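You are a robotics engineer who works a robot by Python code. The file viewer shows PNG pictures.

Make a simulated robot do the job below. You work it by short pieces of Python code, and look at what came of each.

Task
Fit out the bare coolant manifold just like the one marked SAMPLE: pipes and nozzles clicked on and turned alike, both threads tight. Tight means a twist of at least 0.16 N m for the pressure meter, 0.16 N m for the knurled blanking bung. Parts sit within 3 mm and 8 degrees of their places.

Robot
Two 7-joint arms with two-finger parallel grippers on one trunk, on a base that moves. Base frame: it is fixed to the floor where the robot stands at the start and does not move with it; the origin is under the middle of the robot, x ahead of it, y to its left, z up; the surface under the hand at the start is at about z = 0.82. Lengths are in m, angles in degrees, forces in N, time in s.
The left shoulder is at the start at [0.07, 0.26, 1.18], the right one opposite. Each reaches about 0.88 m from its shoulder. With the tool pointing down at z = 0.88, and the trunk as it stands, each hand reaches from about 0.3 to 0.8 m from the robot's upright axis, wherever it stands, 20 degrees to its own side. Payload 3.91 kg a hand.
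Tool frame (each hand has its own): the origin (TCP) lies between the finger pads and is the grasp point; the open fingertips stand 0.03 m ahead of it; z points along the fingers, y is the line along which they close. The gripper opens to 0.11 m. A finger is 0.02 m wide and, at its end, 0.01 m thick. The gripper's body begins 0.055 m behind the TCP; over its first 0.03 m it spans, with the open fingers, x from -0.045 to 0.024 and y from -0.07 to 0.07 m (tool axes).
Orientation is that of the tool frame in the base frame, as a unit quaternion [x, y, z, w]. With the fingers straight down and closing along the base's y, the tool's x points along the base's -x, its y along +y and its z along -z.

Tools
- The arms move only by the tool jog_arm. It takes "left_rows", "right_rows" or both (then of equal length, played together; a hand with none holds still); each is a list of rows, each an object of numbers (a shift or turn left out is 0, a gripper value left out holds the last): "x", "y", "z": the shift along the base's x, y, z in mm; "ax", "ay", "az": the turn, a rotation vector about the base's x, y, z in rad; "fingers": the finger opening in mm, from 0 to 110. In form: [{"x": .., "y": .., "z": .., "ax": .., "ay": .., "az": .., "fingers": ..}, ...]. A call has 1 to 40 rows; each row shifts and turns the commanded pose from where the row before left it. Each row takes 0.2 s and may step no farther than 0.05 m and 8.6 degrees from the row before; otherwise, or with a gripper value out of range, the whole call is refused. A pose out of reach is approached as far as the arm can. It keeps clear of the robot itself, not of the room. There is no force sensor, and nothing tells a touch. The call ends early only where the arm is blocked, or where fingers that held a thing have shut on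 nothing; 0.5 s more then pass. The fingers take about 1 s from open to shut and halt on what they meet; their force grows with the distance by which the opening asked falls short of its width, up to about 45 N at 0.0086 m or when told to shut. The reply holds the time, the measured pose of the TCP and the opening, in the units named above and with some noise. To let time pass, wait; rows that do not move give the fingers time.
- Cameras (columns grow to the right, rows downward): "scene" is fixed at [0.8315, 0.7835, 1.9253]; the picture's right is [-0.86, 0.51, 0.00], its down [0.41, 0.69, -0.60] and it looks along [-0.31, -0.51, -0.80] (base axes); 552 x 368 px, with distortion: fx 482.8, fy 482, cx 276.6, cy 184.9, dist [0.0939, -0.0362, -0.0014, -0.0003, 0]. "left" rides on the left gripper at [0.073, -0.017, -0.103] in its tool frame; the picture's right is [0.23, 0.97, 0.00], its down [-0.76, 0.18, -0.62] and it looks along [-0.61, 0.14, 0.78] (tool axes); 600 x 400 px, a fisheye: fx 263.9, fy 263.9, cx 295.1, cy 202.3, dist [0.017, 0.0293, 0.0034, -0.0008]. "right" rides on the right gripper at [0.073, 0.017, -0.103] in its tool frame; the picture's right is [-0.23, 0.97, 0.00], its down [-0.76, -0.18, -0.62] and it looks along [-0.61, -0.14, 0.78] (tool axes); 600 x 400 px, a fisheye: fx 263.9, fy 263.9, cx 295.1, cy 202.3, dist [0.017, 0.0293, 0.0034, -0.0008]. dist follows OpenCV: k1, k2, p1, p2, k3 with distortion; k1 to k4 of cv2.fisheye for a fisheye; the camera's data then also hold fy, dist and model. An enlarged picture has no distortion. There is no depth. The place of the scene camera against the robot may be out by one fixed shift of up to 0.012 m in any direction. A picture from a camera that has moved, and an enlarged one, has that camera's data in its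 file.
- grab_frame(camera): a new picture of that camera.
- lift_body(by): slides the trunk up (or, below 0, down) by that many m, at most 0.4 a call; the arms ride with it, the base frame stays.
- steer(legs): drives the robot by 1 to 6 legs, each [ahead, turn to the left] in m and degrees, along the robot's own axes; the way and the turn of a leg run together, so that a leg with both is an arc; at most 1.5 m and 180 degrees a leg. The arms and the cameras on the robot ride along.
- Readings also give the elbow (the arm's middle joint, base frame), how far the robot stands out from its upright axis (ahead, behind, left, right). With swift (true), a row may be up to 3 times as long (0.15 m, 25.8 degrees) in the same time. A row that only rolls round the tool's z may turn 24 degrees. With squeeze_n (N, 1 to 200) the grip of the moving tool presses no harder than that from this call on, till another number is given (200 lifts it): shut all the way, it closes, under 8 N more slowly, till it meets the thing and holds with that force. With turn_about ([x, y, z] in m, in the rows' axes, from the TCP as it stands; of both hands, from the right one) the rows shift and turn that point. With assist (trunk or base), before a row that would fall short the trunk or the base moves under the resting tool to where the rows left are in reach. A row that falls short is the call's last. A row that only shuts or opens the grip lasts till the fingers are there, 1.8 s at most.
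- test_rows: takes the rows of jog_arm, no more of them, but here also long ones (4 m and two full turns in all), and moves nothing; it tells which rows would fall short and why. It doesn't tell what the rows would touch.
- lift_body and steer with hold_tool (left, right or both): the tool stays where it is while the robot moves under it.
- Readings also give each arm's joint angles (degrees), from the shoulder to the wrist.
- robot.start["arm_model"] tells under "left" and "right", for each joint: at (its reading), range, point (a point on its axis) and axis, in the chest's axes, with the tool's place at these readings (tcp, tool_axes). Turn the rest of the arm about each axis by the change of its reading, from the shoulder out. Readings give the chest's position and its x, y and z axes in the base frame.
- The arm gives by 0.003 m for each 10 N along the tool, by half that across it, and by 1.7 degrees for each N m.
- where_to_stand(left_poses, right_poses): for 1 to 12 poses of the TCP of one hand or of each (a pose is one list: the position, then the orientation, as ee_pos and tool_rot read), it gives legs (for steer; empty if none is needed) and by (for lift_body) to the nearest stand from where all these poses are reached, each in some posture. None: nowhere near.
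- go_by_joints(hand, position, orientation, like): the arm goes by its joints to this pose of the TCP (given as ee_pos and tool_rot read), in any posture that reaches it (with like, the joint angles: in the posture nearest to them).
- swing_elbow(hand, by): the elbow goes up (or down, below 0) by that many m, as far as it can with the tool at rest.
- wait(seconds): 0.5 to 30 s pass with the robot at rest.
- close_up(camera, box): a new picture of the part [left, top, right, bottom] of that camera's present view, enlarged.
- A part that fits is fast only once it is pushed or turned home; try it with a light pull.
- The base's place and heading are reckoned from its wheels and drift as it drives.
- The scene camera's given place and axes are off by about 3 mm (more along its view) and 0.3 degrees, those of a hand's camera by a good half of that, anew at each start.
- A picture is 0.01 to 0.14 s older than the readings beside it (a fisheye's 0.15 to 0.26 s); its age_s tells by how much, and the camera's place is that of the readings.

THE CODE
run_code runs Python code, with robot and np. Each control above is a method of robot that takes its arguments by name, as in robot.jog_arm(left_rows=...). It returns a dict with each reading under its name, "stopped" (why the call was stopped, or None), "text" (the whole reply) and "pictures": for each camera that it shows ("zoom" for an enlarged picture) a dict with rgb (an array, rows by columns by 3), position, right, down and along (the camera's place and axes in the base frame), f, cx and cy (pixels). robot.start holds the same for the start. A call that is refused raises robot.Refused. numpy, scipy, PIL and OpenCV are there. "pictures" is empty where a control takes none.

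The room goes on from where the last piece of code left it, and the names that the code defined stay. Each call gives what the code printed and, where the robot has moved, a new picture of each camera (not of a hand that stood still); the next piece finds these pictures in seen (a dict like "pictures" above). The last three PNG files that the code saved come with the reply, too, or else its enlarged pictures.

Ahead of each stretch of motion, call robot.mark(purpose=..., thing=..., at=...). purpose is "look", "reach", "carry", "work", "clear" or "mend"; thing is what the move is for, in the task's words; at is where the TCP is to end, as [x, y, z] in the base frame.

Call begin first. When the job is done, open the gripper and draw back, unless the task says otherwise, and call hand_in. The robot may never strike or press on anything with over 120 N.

Request:
begin()

```text
The code runs in /workdir/runs/start0.
clock: 0.0
left_ee_pos: [0.5492, 0.314, 1.1271]
left_tool_rot: [0.0, 1.0, 0.001, -0.001]
left_gripper_width: 0.1098
left_joint angles: [130.4, 31.6, -121.3, 88.7, -83.6, 33.7, 139.5]
left_elbow: [0.3353, 0.4381, 1.384]
right_ee_pos: [0.3576, -0.1473, 1.1046]
right_tool_rot: [0.001, 1.0, 0.001, 0.0]
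right_gripper_width: 0.1099
right_joint angles: [129.3, 25.1, -94.8, 134.8, -71.8, 33.3, -156.3]
right_elbow: [0.344, -0.3942, 1.4038]
trunk travel left (down, up): [-0.69, 0.25]
robot x, y, heading: [0.0052, -0.001, -0.1]
stands out: [0.604, 0.284, 0.519, 0.459]
chest position: [-0.0001, -0.0001, 1.1793]
chest axes: [[1.0, 0.0, -0.0002], [0.0, 1.0, -0.0001], [0.0002, 0.0001, 1.0]]
at 0 s; pictures: scene, right, left
```

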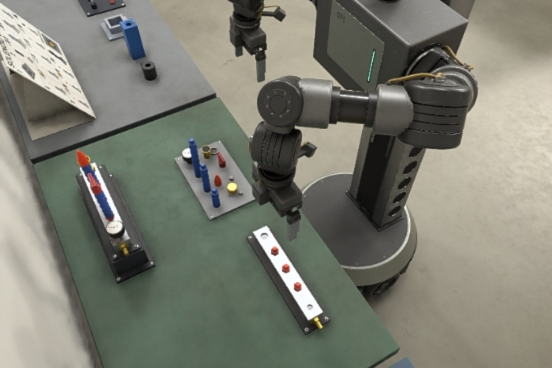

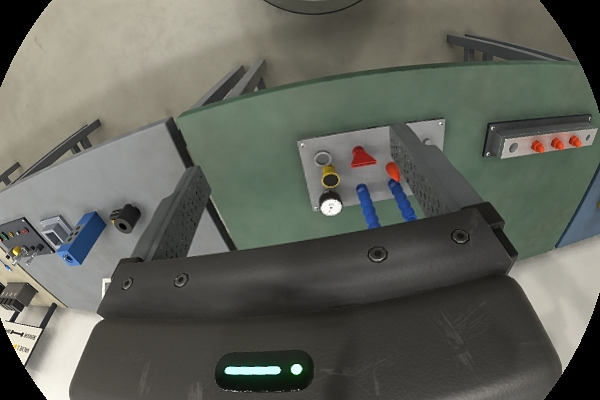

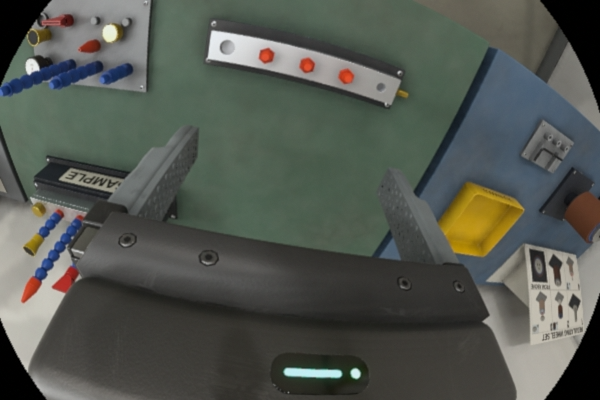

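```python
from PIL import Image
import cv2, json
print(robot.start.keys())
print(robot.start['arm_model'])
for k,v in robot.start['pictures'].items(): print(k,{a:b for a,b in v.items() if a!='rgb'})
def cu(cam,box,name):
    r=robot.close_up(camera=cam,box=box)
    p=r['pictures']['zoom']
    Image.fromarray(p['rgb']).save(name+'.png')
    print(name,p['rgb'].shape,{a:b for a,b in p.items() if a!='rgb'})
    return p
s_samp=cu('scene',[40,140,190,290],'a')
s_tray=cu('scene',[165,125,265,225],'b')
s_bare=cu('scene',[230,220,350,340],'c')
```

```text
dict_keys(['stopped', 'text', 'clock', 'left_ee_pos', 'left_tool_rot', 'left_gripper_width', 'left_joint angles', 'left_elbow', 'right_ee_pos', 'right_tool_rot', 'right_gripper_width', 'right_joint angles', 'right_elbow', 'trunk travel left (down, up)', 'robot x, y, heading', 'stands out', 'chest position', 'chest axes', 'pictures', 'arm_model'])
{'left': {'at': [130.4, 31.57, -121.26, 88.7, -83.65, 33.71, 139.54], 'range': [[-66.0, 170.0], [-23.0, 147.0], [-147.0, 147.0], [2.0, 144.0], [-84.0, 84.0], [-115.0, 115.0], [-172.0, 172.0]], 'point': [[0.0698, 0.1877, 0.0001], [0.0698, 0.2601, 0.0001], [0.1434, 0.3195, 0.0628], [0.3363, 0.4356, 0.2059], [0.5164, 0.2861, 0.2016], [0.5491, 0.314, 0.1371], [0.5491, 0.314, 0.0821]], 'axis': [[0.0, -1.0, -0.0001], [-0.6483, 0.0, 0.7614], [-0.6487, -0.5235, -0.5524], [0.3473, 0.4422, -0.8269], [-0.6332, -0.5398, -0.5546], [-0.649, 0.7608, 0.0005], [0.0006, -0.0001, 1.0]], 'slides': [False, False, False, False, False, False, False], 'tcp': [0.549, 0.3141, -0.0529], 'tool_axes': [[-1.0, -0.0001, 0.0006], [-0.0001, 1.0, 0.0001], [-0.0006, 0.0001, -1.0]]}, 'right': {'at': [129.33, 25.12, -94.82, 134.77, -71.82, 33.32, -156.31], 'range': [[-66.0, 170.0], [-23.0, 147.0], [-147.0, 147.0], [2.0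, 144.0], [-84.0, 84.0], [-115.0, 115.0], [-172.0, 172.0]], 'point': [[0.0698, -0.1879, 0.0001], [0.0698, -0.2602, 0.0001], [0.1493, -0.3084, 0.0652], [0.3466, -0.3929, 0.2235], [0.3185, -0.1645, 0.1803], [0.3576, -0.1474, 0.1156], [0.3577, -0.1473, 0.0606]], 'axis': [[0.0, -1.0, -0.0001], [0.6339, 0.0, -0.7735], [0.7003, -0.4245, 0.5739], [-0.604, 0.076, 0.7933], [0.7651, 0.334, 0.5506], [-0.4004, 0.9163, 0.0006], [0.0011, 0.0011, -1.0]], 'slides': [False, False, False, False, False, False, False], 'tcp': [0.3578, -0.1472, -0.0744], 'tool_axes': [[-1.0, 0.0015, -0.0011], [0.0015, 1.0, 0.0011], [0.0011, 0.0011, -1.0]]}}
scene {'position': array([0.8315, 0.7835, 1.9253]), 'right': array([-0.8582,  0.5133,  0.    ]), 'down': array([ 0.4109,  0.6869, -0.5995]), 'along': array([-0.3077, -0.5144, -0.8004]), 'f': 482.8, 'cx': 276.6, 'cy': 184.9, 'fy': 482.0, 'dist': array([ 0.0939, -0.0362, -0.0014, -0.0003,  0.    ]), 'model': 'radial', 'age_s': 0.101}
right {'position': array([ 0.2867, -0.1297,  1.2066]), 'right': array([ 2.285e-01,  9.735e-01, -3.000e-04]), 'down': array([ 0.7619, -0.1787,  0.6226]), 'along': array([ 0.6061, -0.1425, -0.7825]), 'f': 263.9, 'cx': 295.1, 'cy': 202.3, 'fy': 263.9, 'dist': array([ 0.017 ,  0.0293,  0.0034, -0.0008]), 'model': 'fisheye', 'age_s': 0.217}
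left {'position': array([0.4771, 0.2966, 1.2306]), 'right': array([-2.276e-01,  9.737e-01, -1.000e-04]), 'down': array([0.7621, 0.1782, 0.6225]), 'along': array([ 0.6061,  0.1417, -0.7826]), 'f': 263.9, 'cx': 295.1, 'cy': 202.3, 'fy': 263.9, 'dist': array([ 0.017 ,  0.0293,  0.0034, -0.0008]), 'model': 'fisheye', 'age_s': 0.244}
a (372, 552, 3) {'position': array([0.8315, 0.7835, 1.9253]), 'right': array([-0.8582,  0.5133,  0.    ]), 'down': array([ 0.4109,  0.6869, -0.5995]), 'along': array([-0.3077, -0.5144, -0.8004]), 'f': 1203.4, 'cx': 672.2, 'cy': 111.4, 'age_s': 0.101}
b (372, 552, 3) {'position': array([0.8315, 0.7835, 1.9253]), 'right': array([-0.8582,  0.5133,  0.    ]), 'down': array([ 0.4109,  0.6869, -0.5995]), 'along': array([-0.3077, -0.5144, -0.8004]), 'f': 1796.6, 'cx': 503.9, 'cy': 222.7, 'age_s': 0.101}
c (372, 552, 3) {'position': array([0.8315, 0.7835, 1.9253]), 'right': array([-0.8582,  0.5133,  0.    ]), 'down': array([ 0.4109,  0.6869, -0.5995]), 'along': array([-0.3077, -0.5144, -0.8004]), 'f': 1510.1, 'cx': 234.1, 'cy': -110.0, 'age_s': 0.101}
at 0 s; pictures: a.png, b.png, c.png
```

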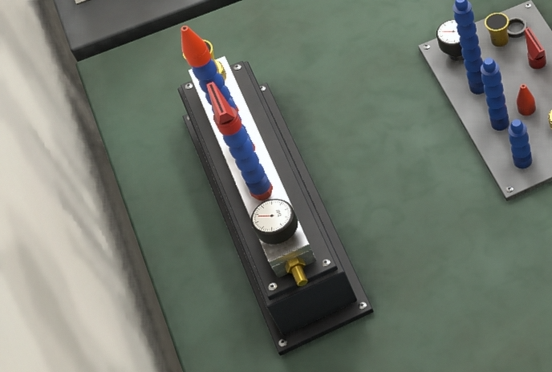

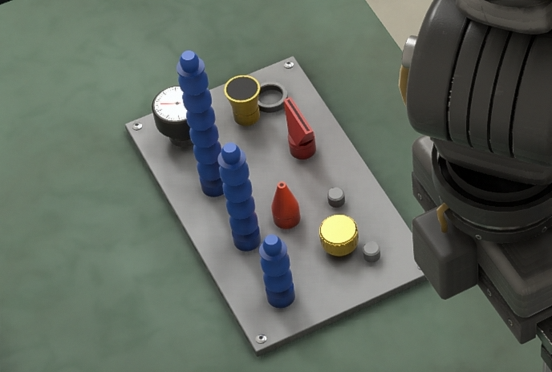

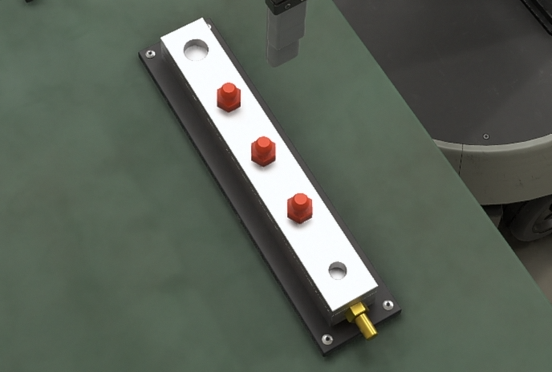

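```python
l_samp=cu('left',[0,150,195,310],'a')
l_tray=cu('left',[0,0,165,110],'b')
r_tray=cu('right',[285,110,465,230],'c')
```

```text
a (600, 600, 3) {'position': array([0.4771, 0.2966, 1.2306]), 'right': array([-2.276e-01,  9.737e-01, -1.000e-04]), 'down': array([0.7621, 0.1782, 0.6225]), 'along': array([ 0.6061,  0.1417, -0.7826]), 'f': 399.1, 'cx': 759.0, 'cy': 225.0, 'age_s': 0.244}
b (600, 600, 3) {'position': array([0.4771, 0.2966, 1.2306]), 'right': array([-2.276e-01,  9.737e-01, -1.000e-04]), 'down': array([0.7621, 0.1782, 0.6225]), 'along': array([ 0.6061,  0.1417, -0.7826]), 'f': 342.9, 'cx': 735.1, 'cy': 735.1, 'age_s': 0.244}
c (600, 600, 3) {'position': array([ 0.2867, -0.1297,  1.2066]), 'right': array([ 2.285e-01,  9.735e-01, -3.000e-04]), 'down': array([ 0.7619, -0.1787,  0.6226]), 'along': array([ 0.6061, -0.1425, -0.7825]), 'f': 739.7, 'cx': 29.2, 'cy': 410.1, 'age_s': 0.217}
at 0 s; pictures: a.png, b.png, c.png
```

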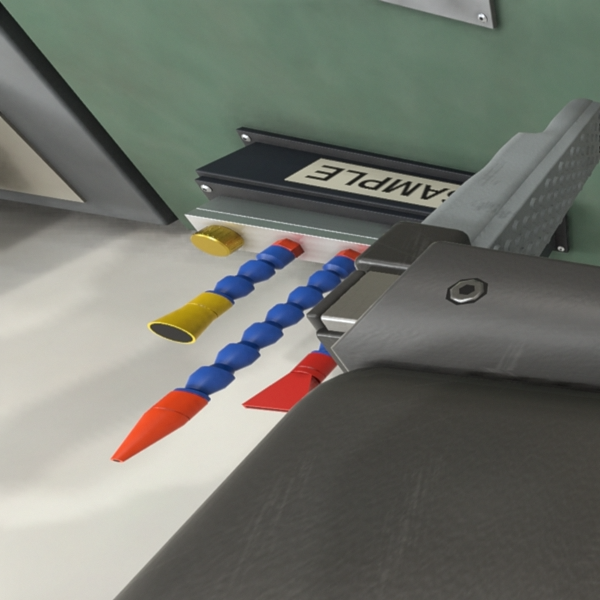

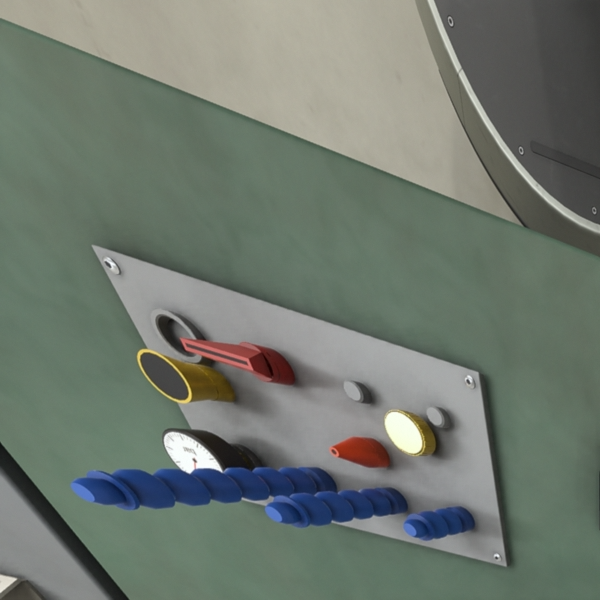

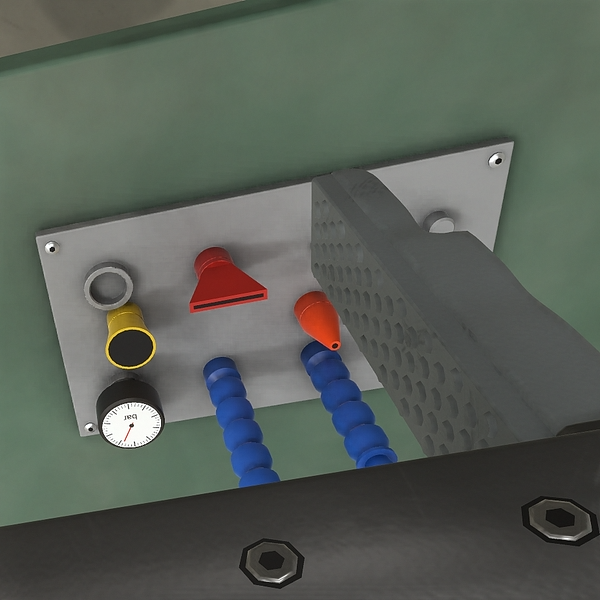

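```python
from scipy.spatial.transform import Rotation as Rot
from scipy.optimize import least_squares
np.set_printoptions(precision=4,suppress=True,linewidth=150)
def Rm(p): 
    M=np.array([p['right'],p['down'],p['along']],float)
    u,_,vt=np.linalg.svd(M); return u@vt
def proj(p,X):
    X=np.atleast_2d(np.array(X,float)); c=(X-p['position'])@Rm(p).T
    m=p.get('model'); fy=p.get('fy',p['f'])
    if m=='fisheye':
        r=np.hypot(c[:,0],c[:,1]); th=np.arctan2(r,c[:,2]); k=p['dist']
        td=th*(1+k[0]*th**2+k[1]*th**4+k[2]*th**6+k[3]*th**8); s=td/np.maximum(r,1e-12)
        x,y=c[:,0]*s,c[:,1]*s
    else:
        x,y=c[:,0]/c[:,2],c[:,1]/c[:,2]
        if m=='radial':
            k1,k2,p1,p2,k3=p['dist']; r2=x*x+y*y; g=1+k1*r2+k2*r2**2+k3*r2**3
            x,y=x*g+2*p1*x*y+p2*(r2+2*x*x), y*g+p1*(r2+2*y*y)+2*p2*x*y
    return np.stack([p['f']*x+p['cx'],fy*y+p['cy']],1).squeeze()
def ray(p,u,v):
    m=p.get('model'); fy=p.get('fy',p['f'])
    K=np.array([[p['f'],0,p['cx']],[0,fy,p['cy']],[0,0,1.]]); pt=np.array([[[u,v]]],float)
    if m=='fisheye': x,y=cv2.fisheye.undistortPoints(pt,K,np.array(p['dist'],float))[0,0]
    elif m=='radial': x,y=cv2.undistortPoints(pt,K,np.array(p['dist'],float))[0,0]
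    else: x,y=(u-p['cx'])/p['f'],(v-p['cy'])/fy
    d=Rm(p).T@np.array([x,y,1.]); return np.array(p['position'],float),d/np.linalg.norm(d)
def onz(p,u,v,z):
    o,d=ray(p,u,v); return o+d*(z-o[2])/d[2]
def tri(*obs):
    A=np.zeros((3,3));b=np.zeros(3);rs=[]
    for p,u,v in obs:
        o,d=ray(p,u,v);M=np.eye(3)-np.outer(d,d);A+=M;b+=M@o;rs.append((o,M))
    X=np.linalg.solve(A,b); return X,[round(float(np.linalg.norm(M@(X-o)))*1000,1) for o,M in rs]
cur=dict(robot.start['pictures'])
def cu(cam,box,name=None,up=1):
    r=robot.close_up(camera=cam,box=[int(round(b)) for b in box])
    p=r['pictures']['zoom']
    if name:
        im=Image.fromarray(p['rgb'])
        if up!=1: im=im.resize((im.width*up,im.height*up),Image.LANCZOS)
        im.save(name+'.png')
    print(name,p['rgb'].shape,'f',p['f'],p['cx'],p['cy'])
    return p
s1=cu('scene',[50,145,140,205],'a',2)
s2=cu('scene',[65,200,155,260],'b',2)
l1=cu('left',[10,195,100,305],'c',2)
```

```text
a (372, 552, 3) f 3014.1 1393.2 247.3
b (372, 552, 3) f 3006.2 1299.5 -93.3
c (600, 600, 3) f 689.4 1212.9 95.9
at 0 s; pictures: a.png, b.png, c.png
```

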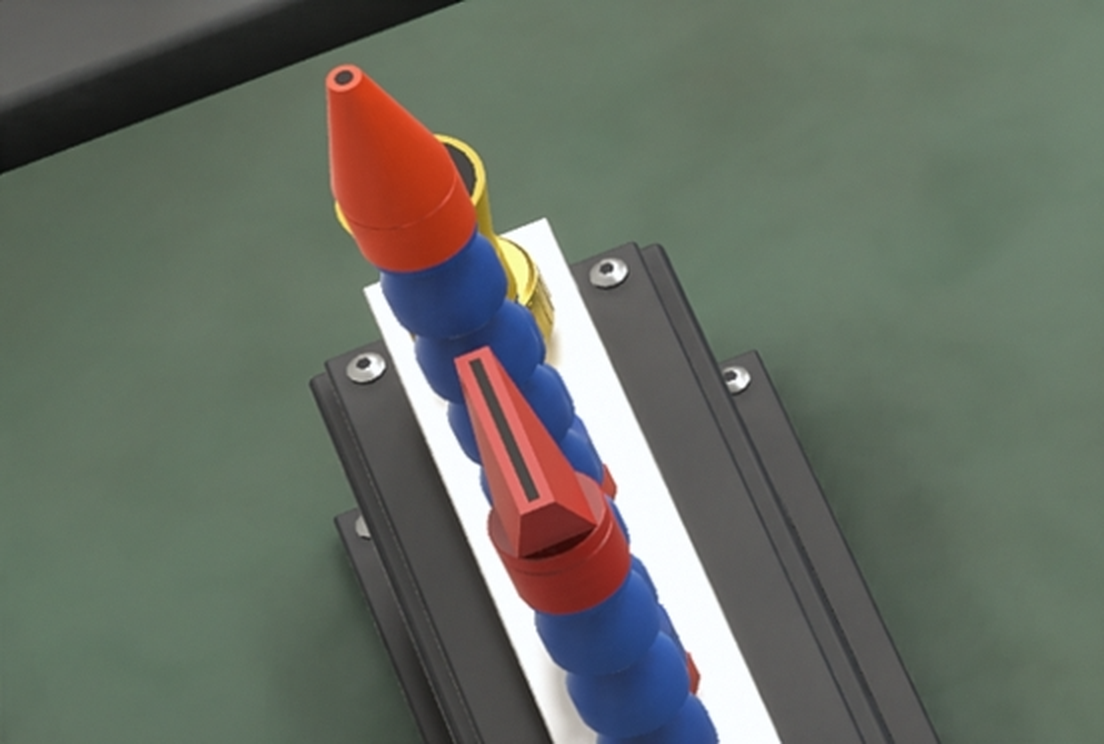

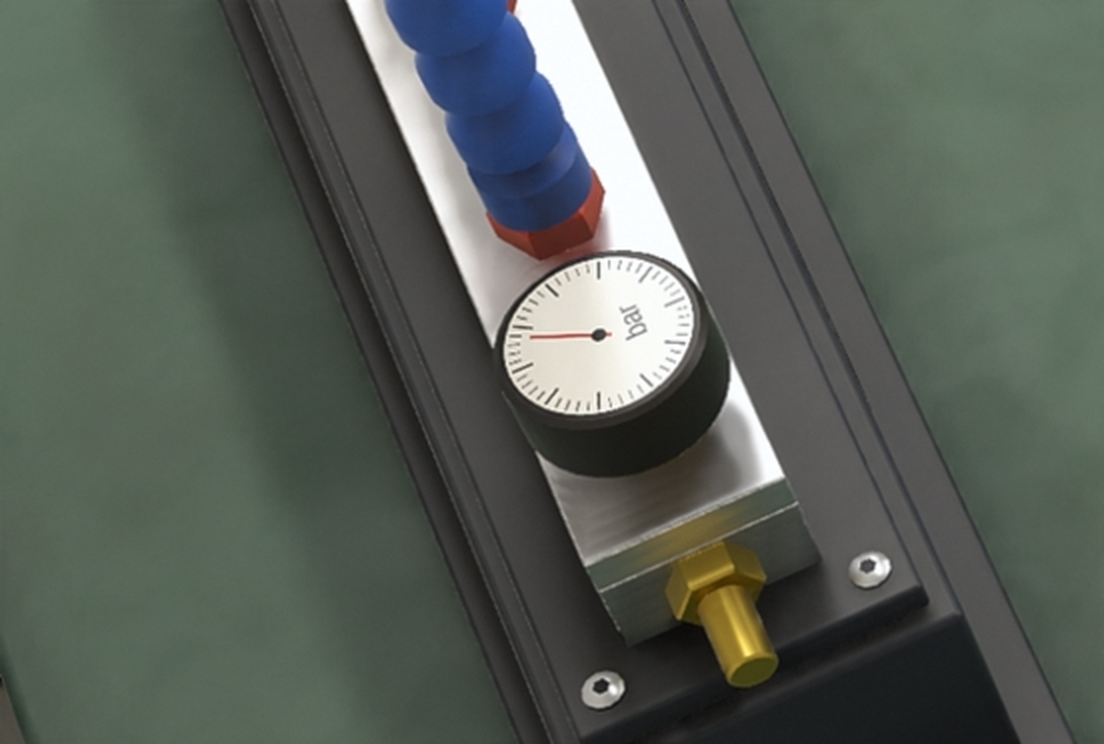

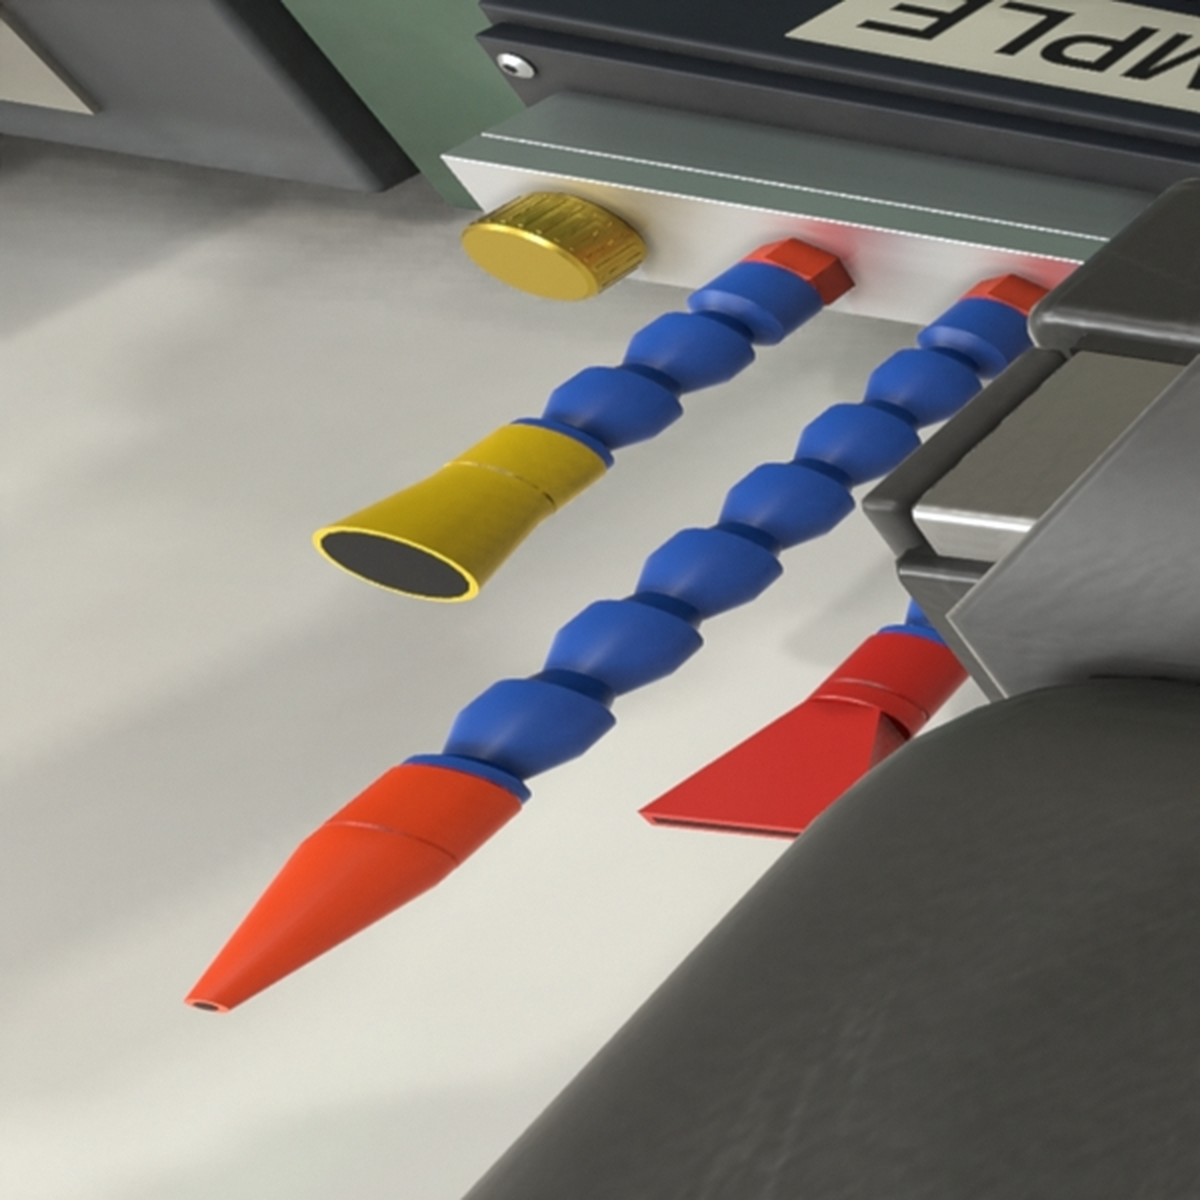

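```python
lb1=cu('left',[200,0,300,100],'a',2)
lb2=cu('left',[315,35,415,135],'b',2)
sb=cu('scene',[240,222,335,340],'c',3)
```

```text
a (600, 600, 3) f 1046.1 529.2 1025.8
b (600, 600, 3) f 1157.1 -67.8 901.4
c (372, 552, 3) f 1535.5 241.3 -118.1
at 0 s; pictures: a.png, b.png, c.png
```

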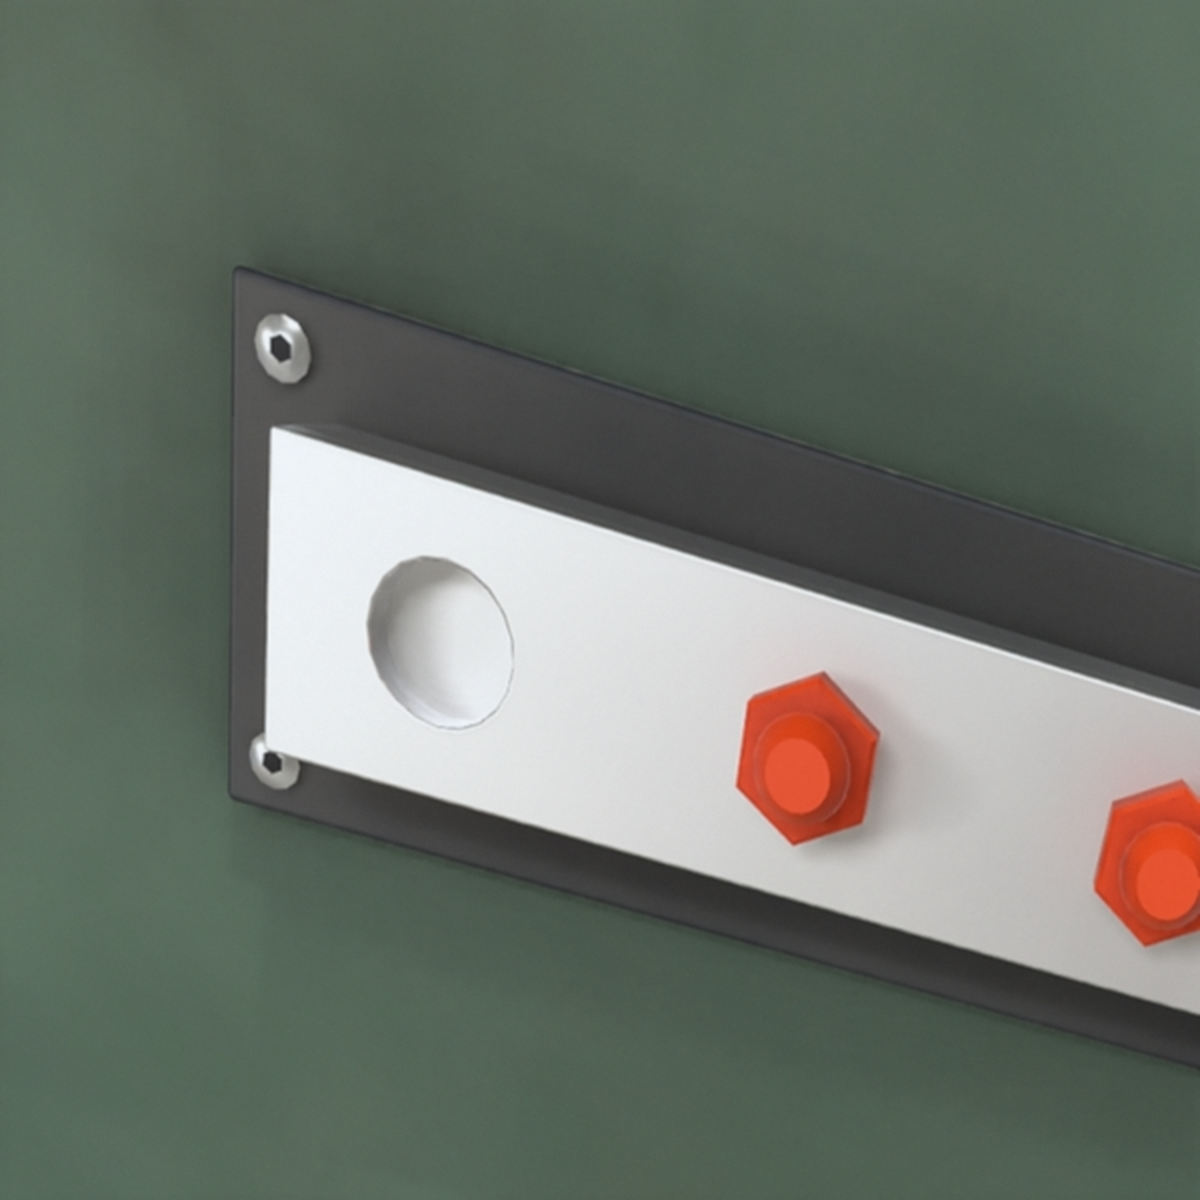

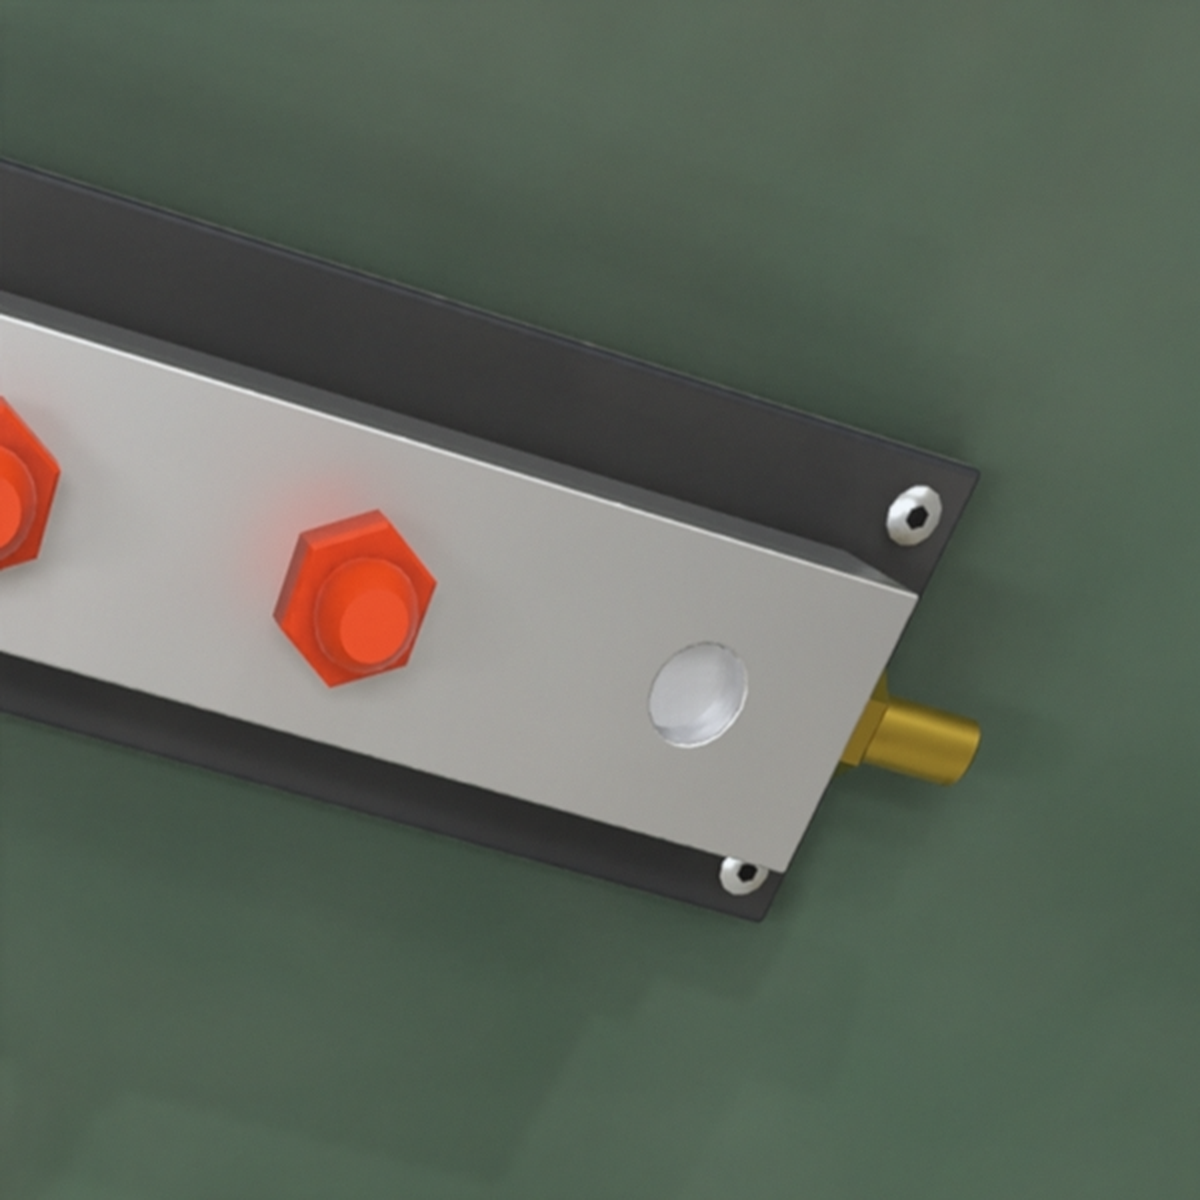

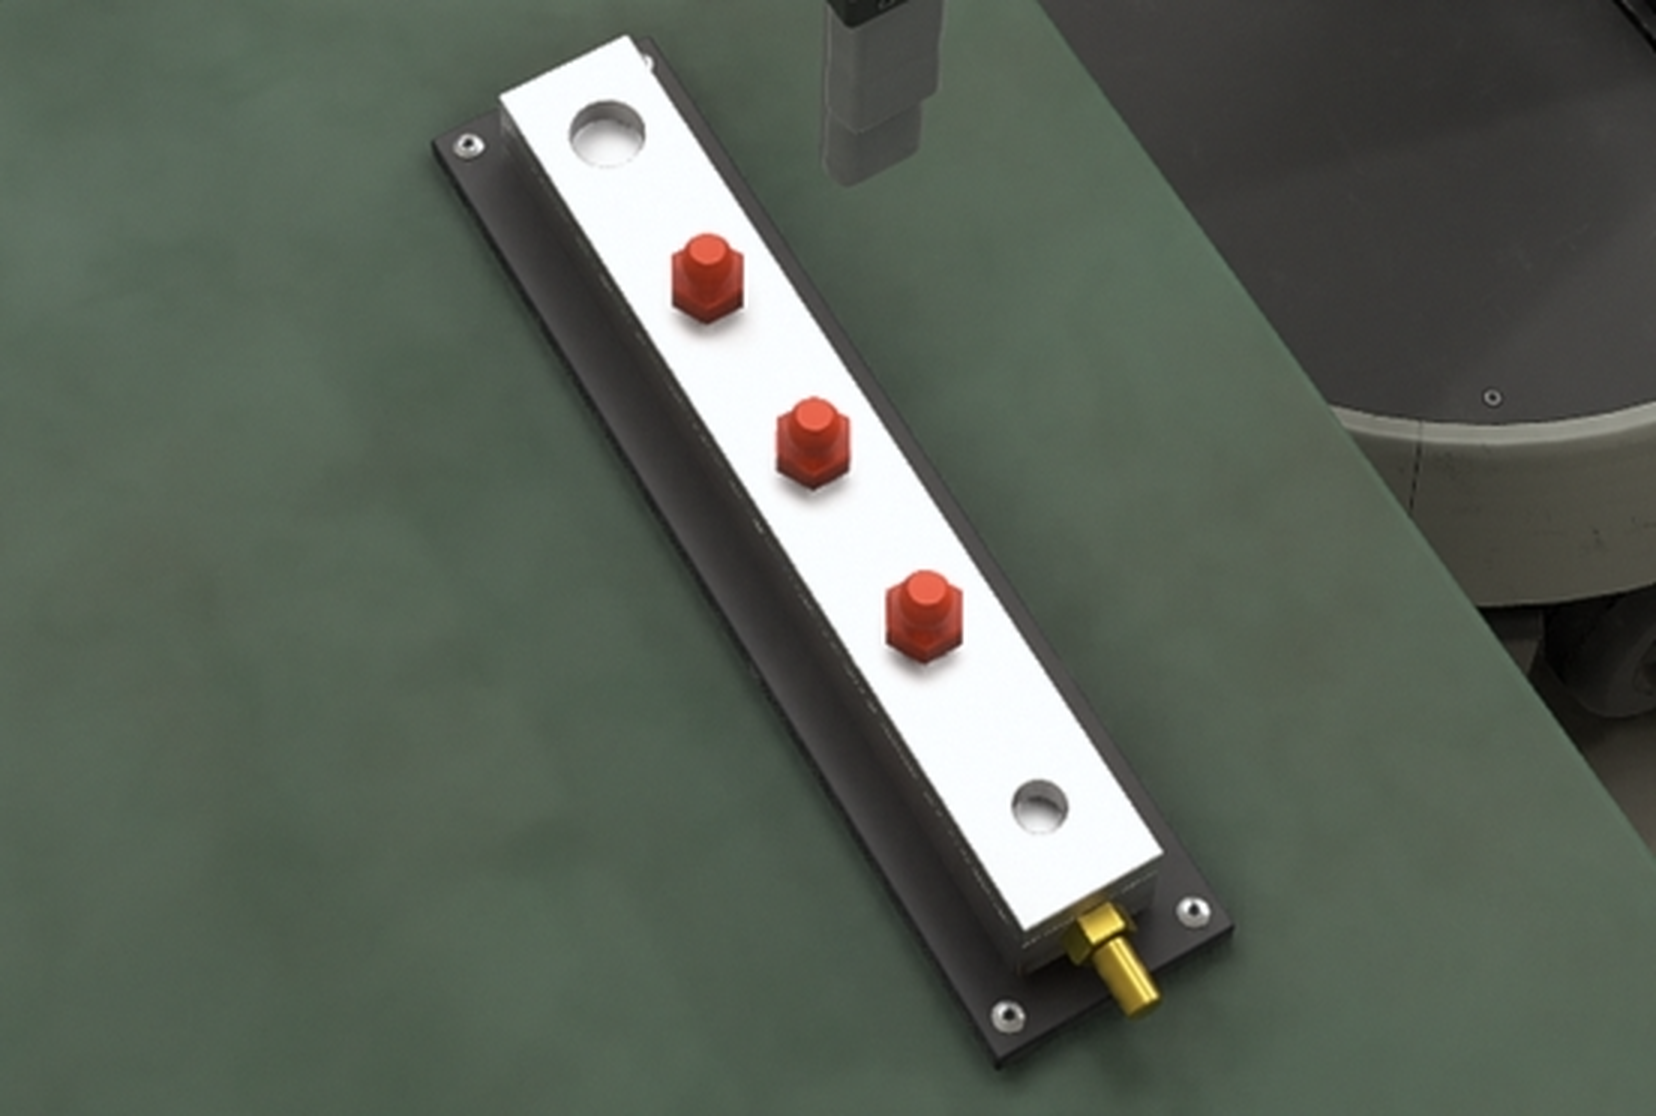

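```python
rb=cu('right',[480,100,600,175],'a',2)
rt1=cu('right',[290,120,400,225],'b',2)
st=cu('scene',[170,132,260,222],'c',3)
```

```text
a (600, 600, 3) f 296.7 -36.5 636.2
b (600, 600, 3) f 1327.4 26.2 464.6
c (372, 552, 3) f 1994.5 529.3 218.6
at 0 s; pictures: a.png, b.png, c.png
```

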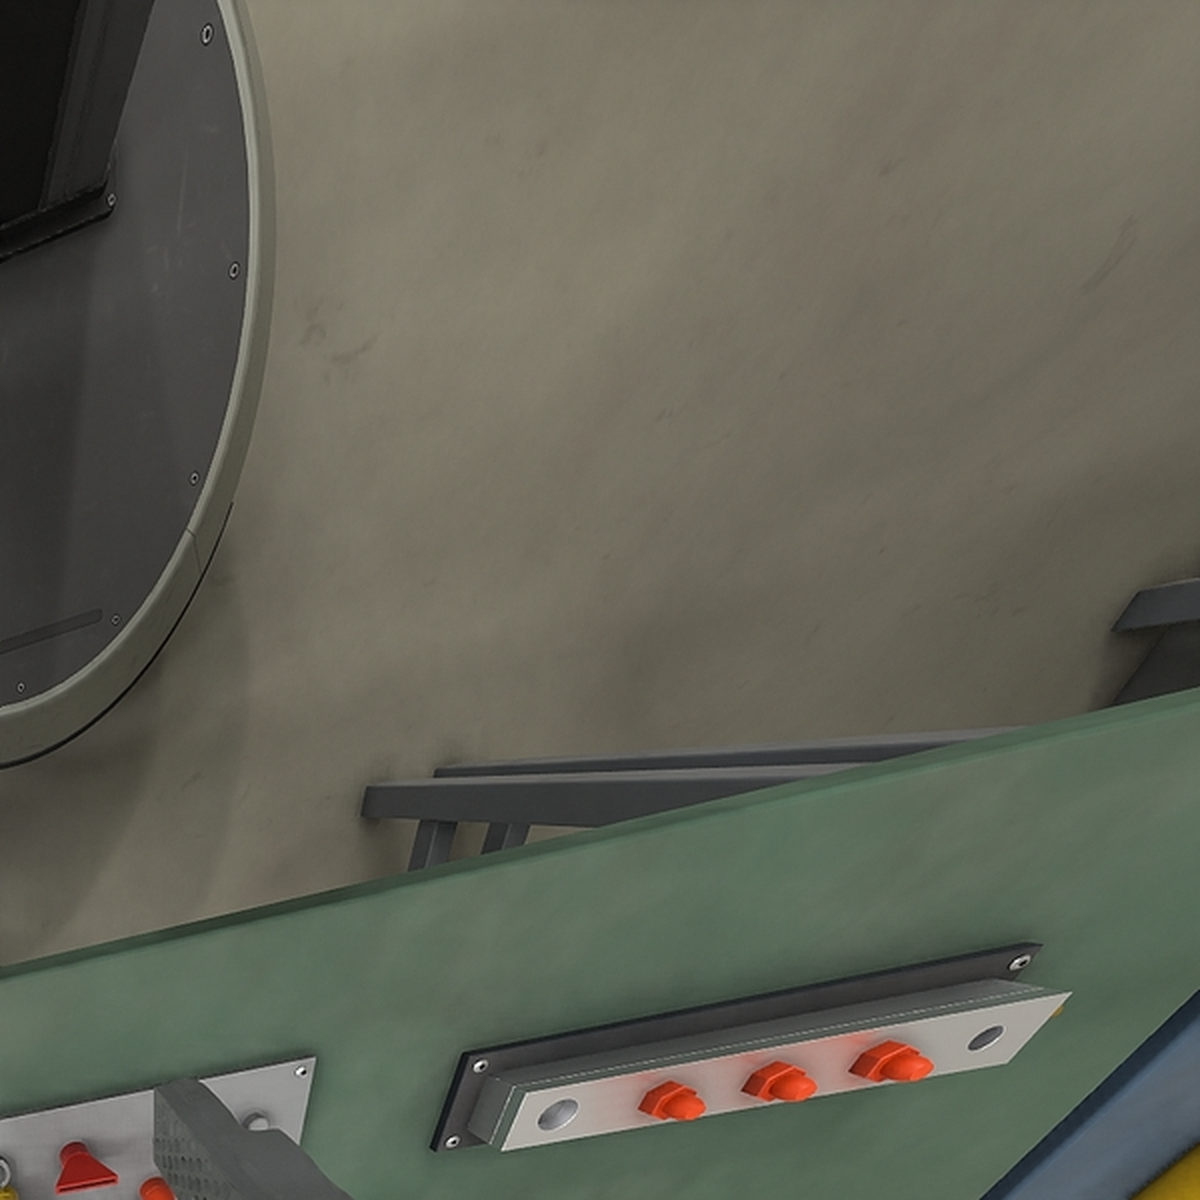

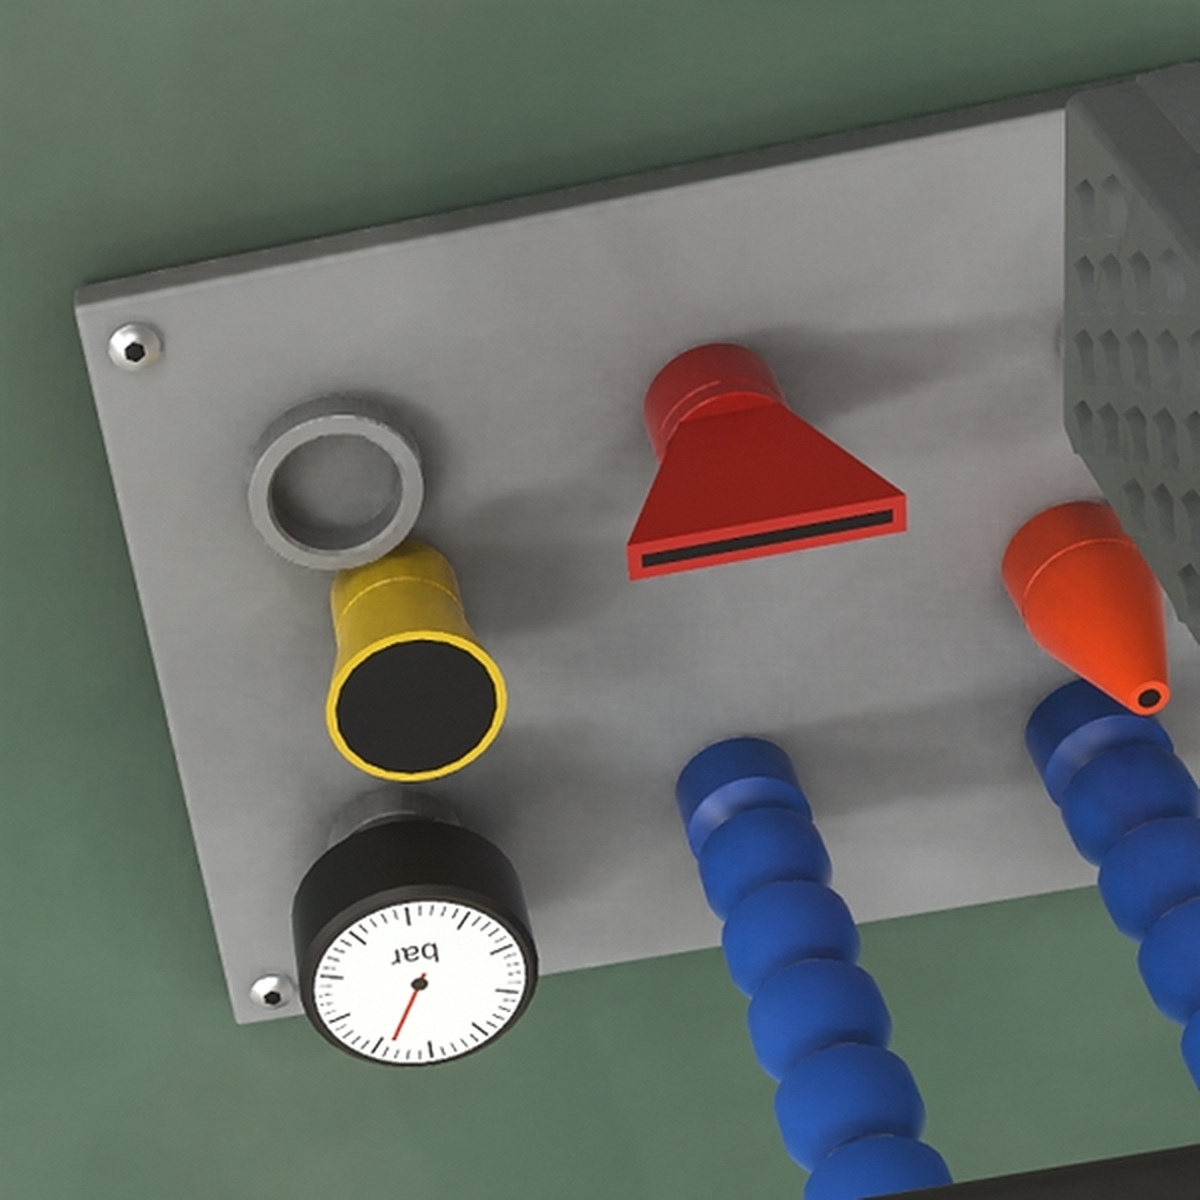

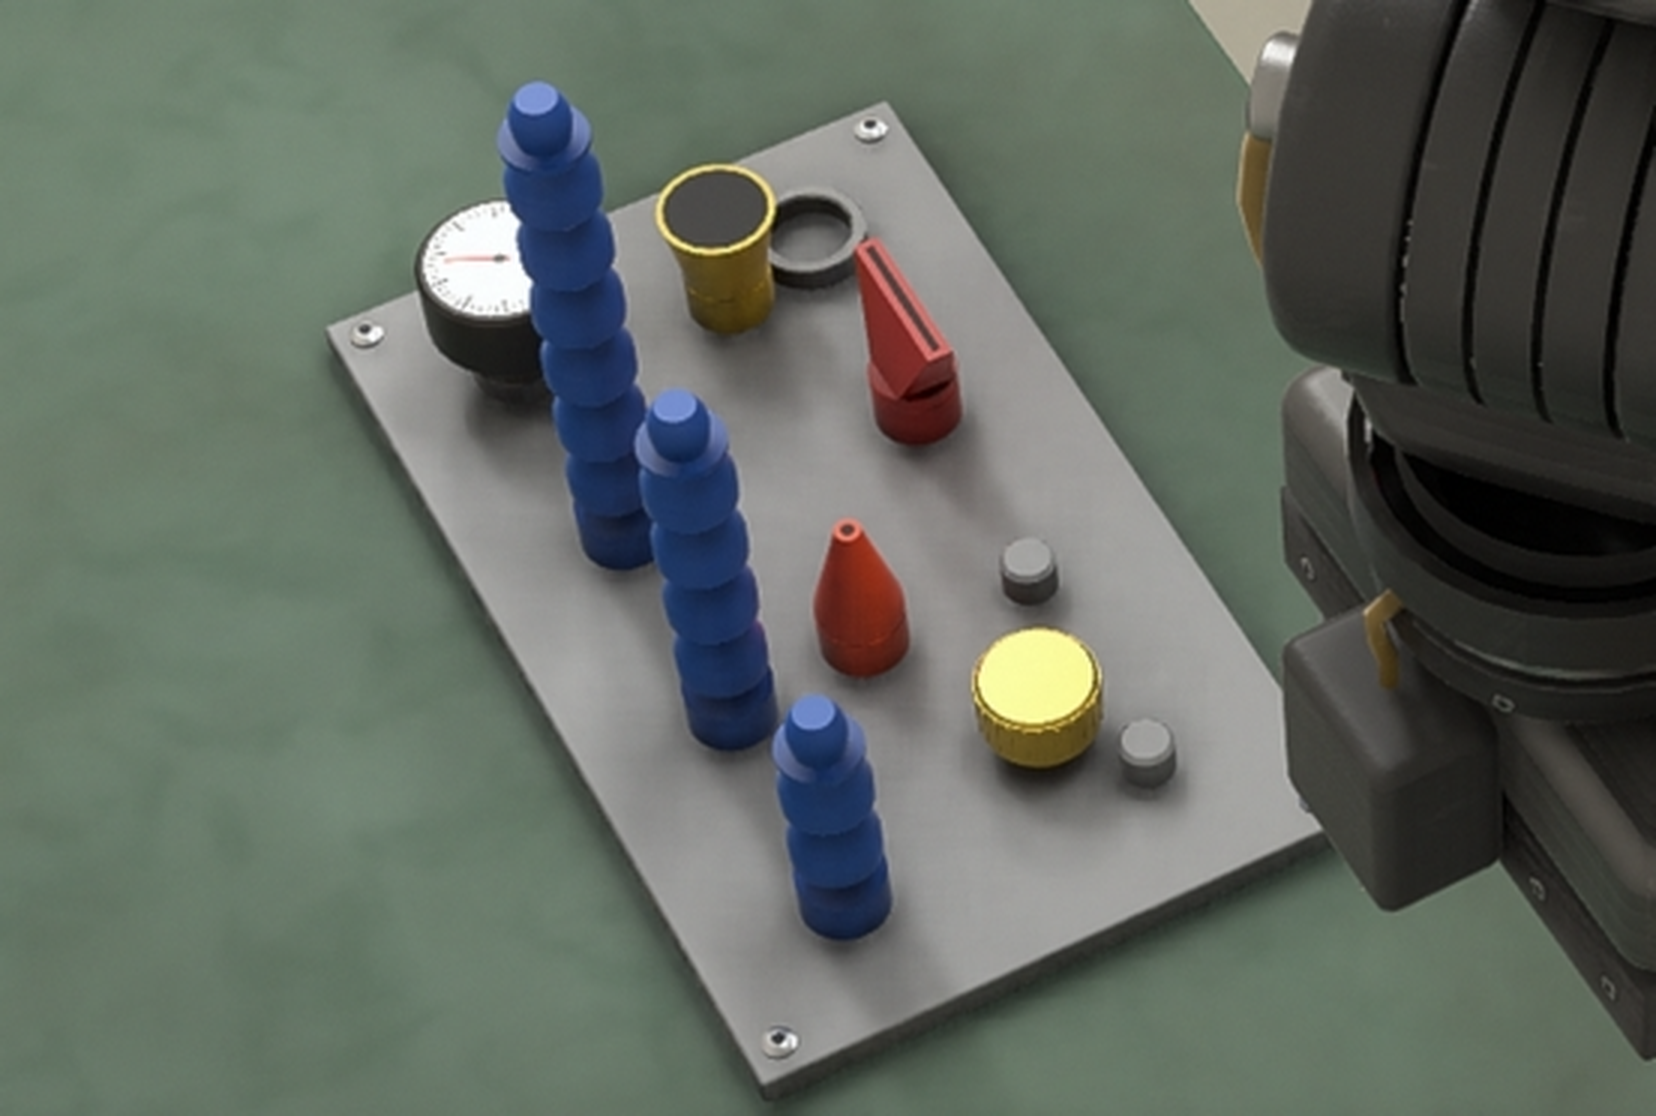

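```python
lt1=cu('left',[70,0,160,100],'a',2)
lt2=cu('left',[0,0,90,100],'b',2)
rt2=cu('right',[380,100,470,190],'c',2)
```

```text
a (600, 600, 3) f 748.3 1038.3 932.5
b (600, 600, 3) f 365.5 783.6 783.6
c (600, 600, 3) f 1259.2 -419.2 628.1
at 0 s; pictures: a.png, b.png, c.png
```

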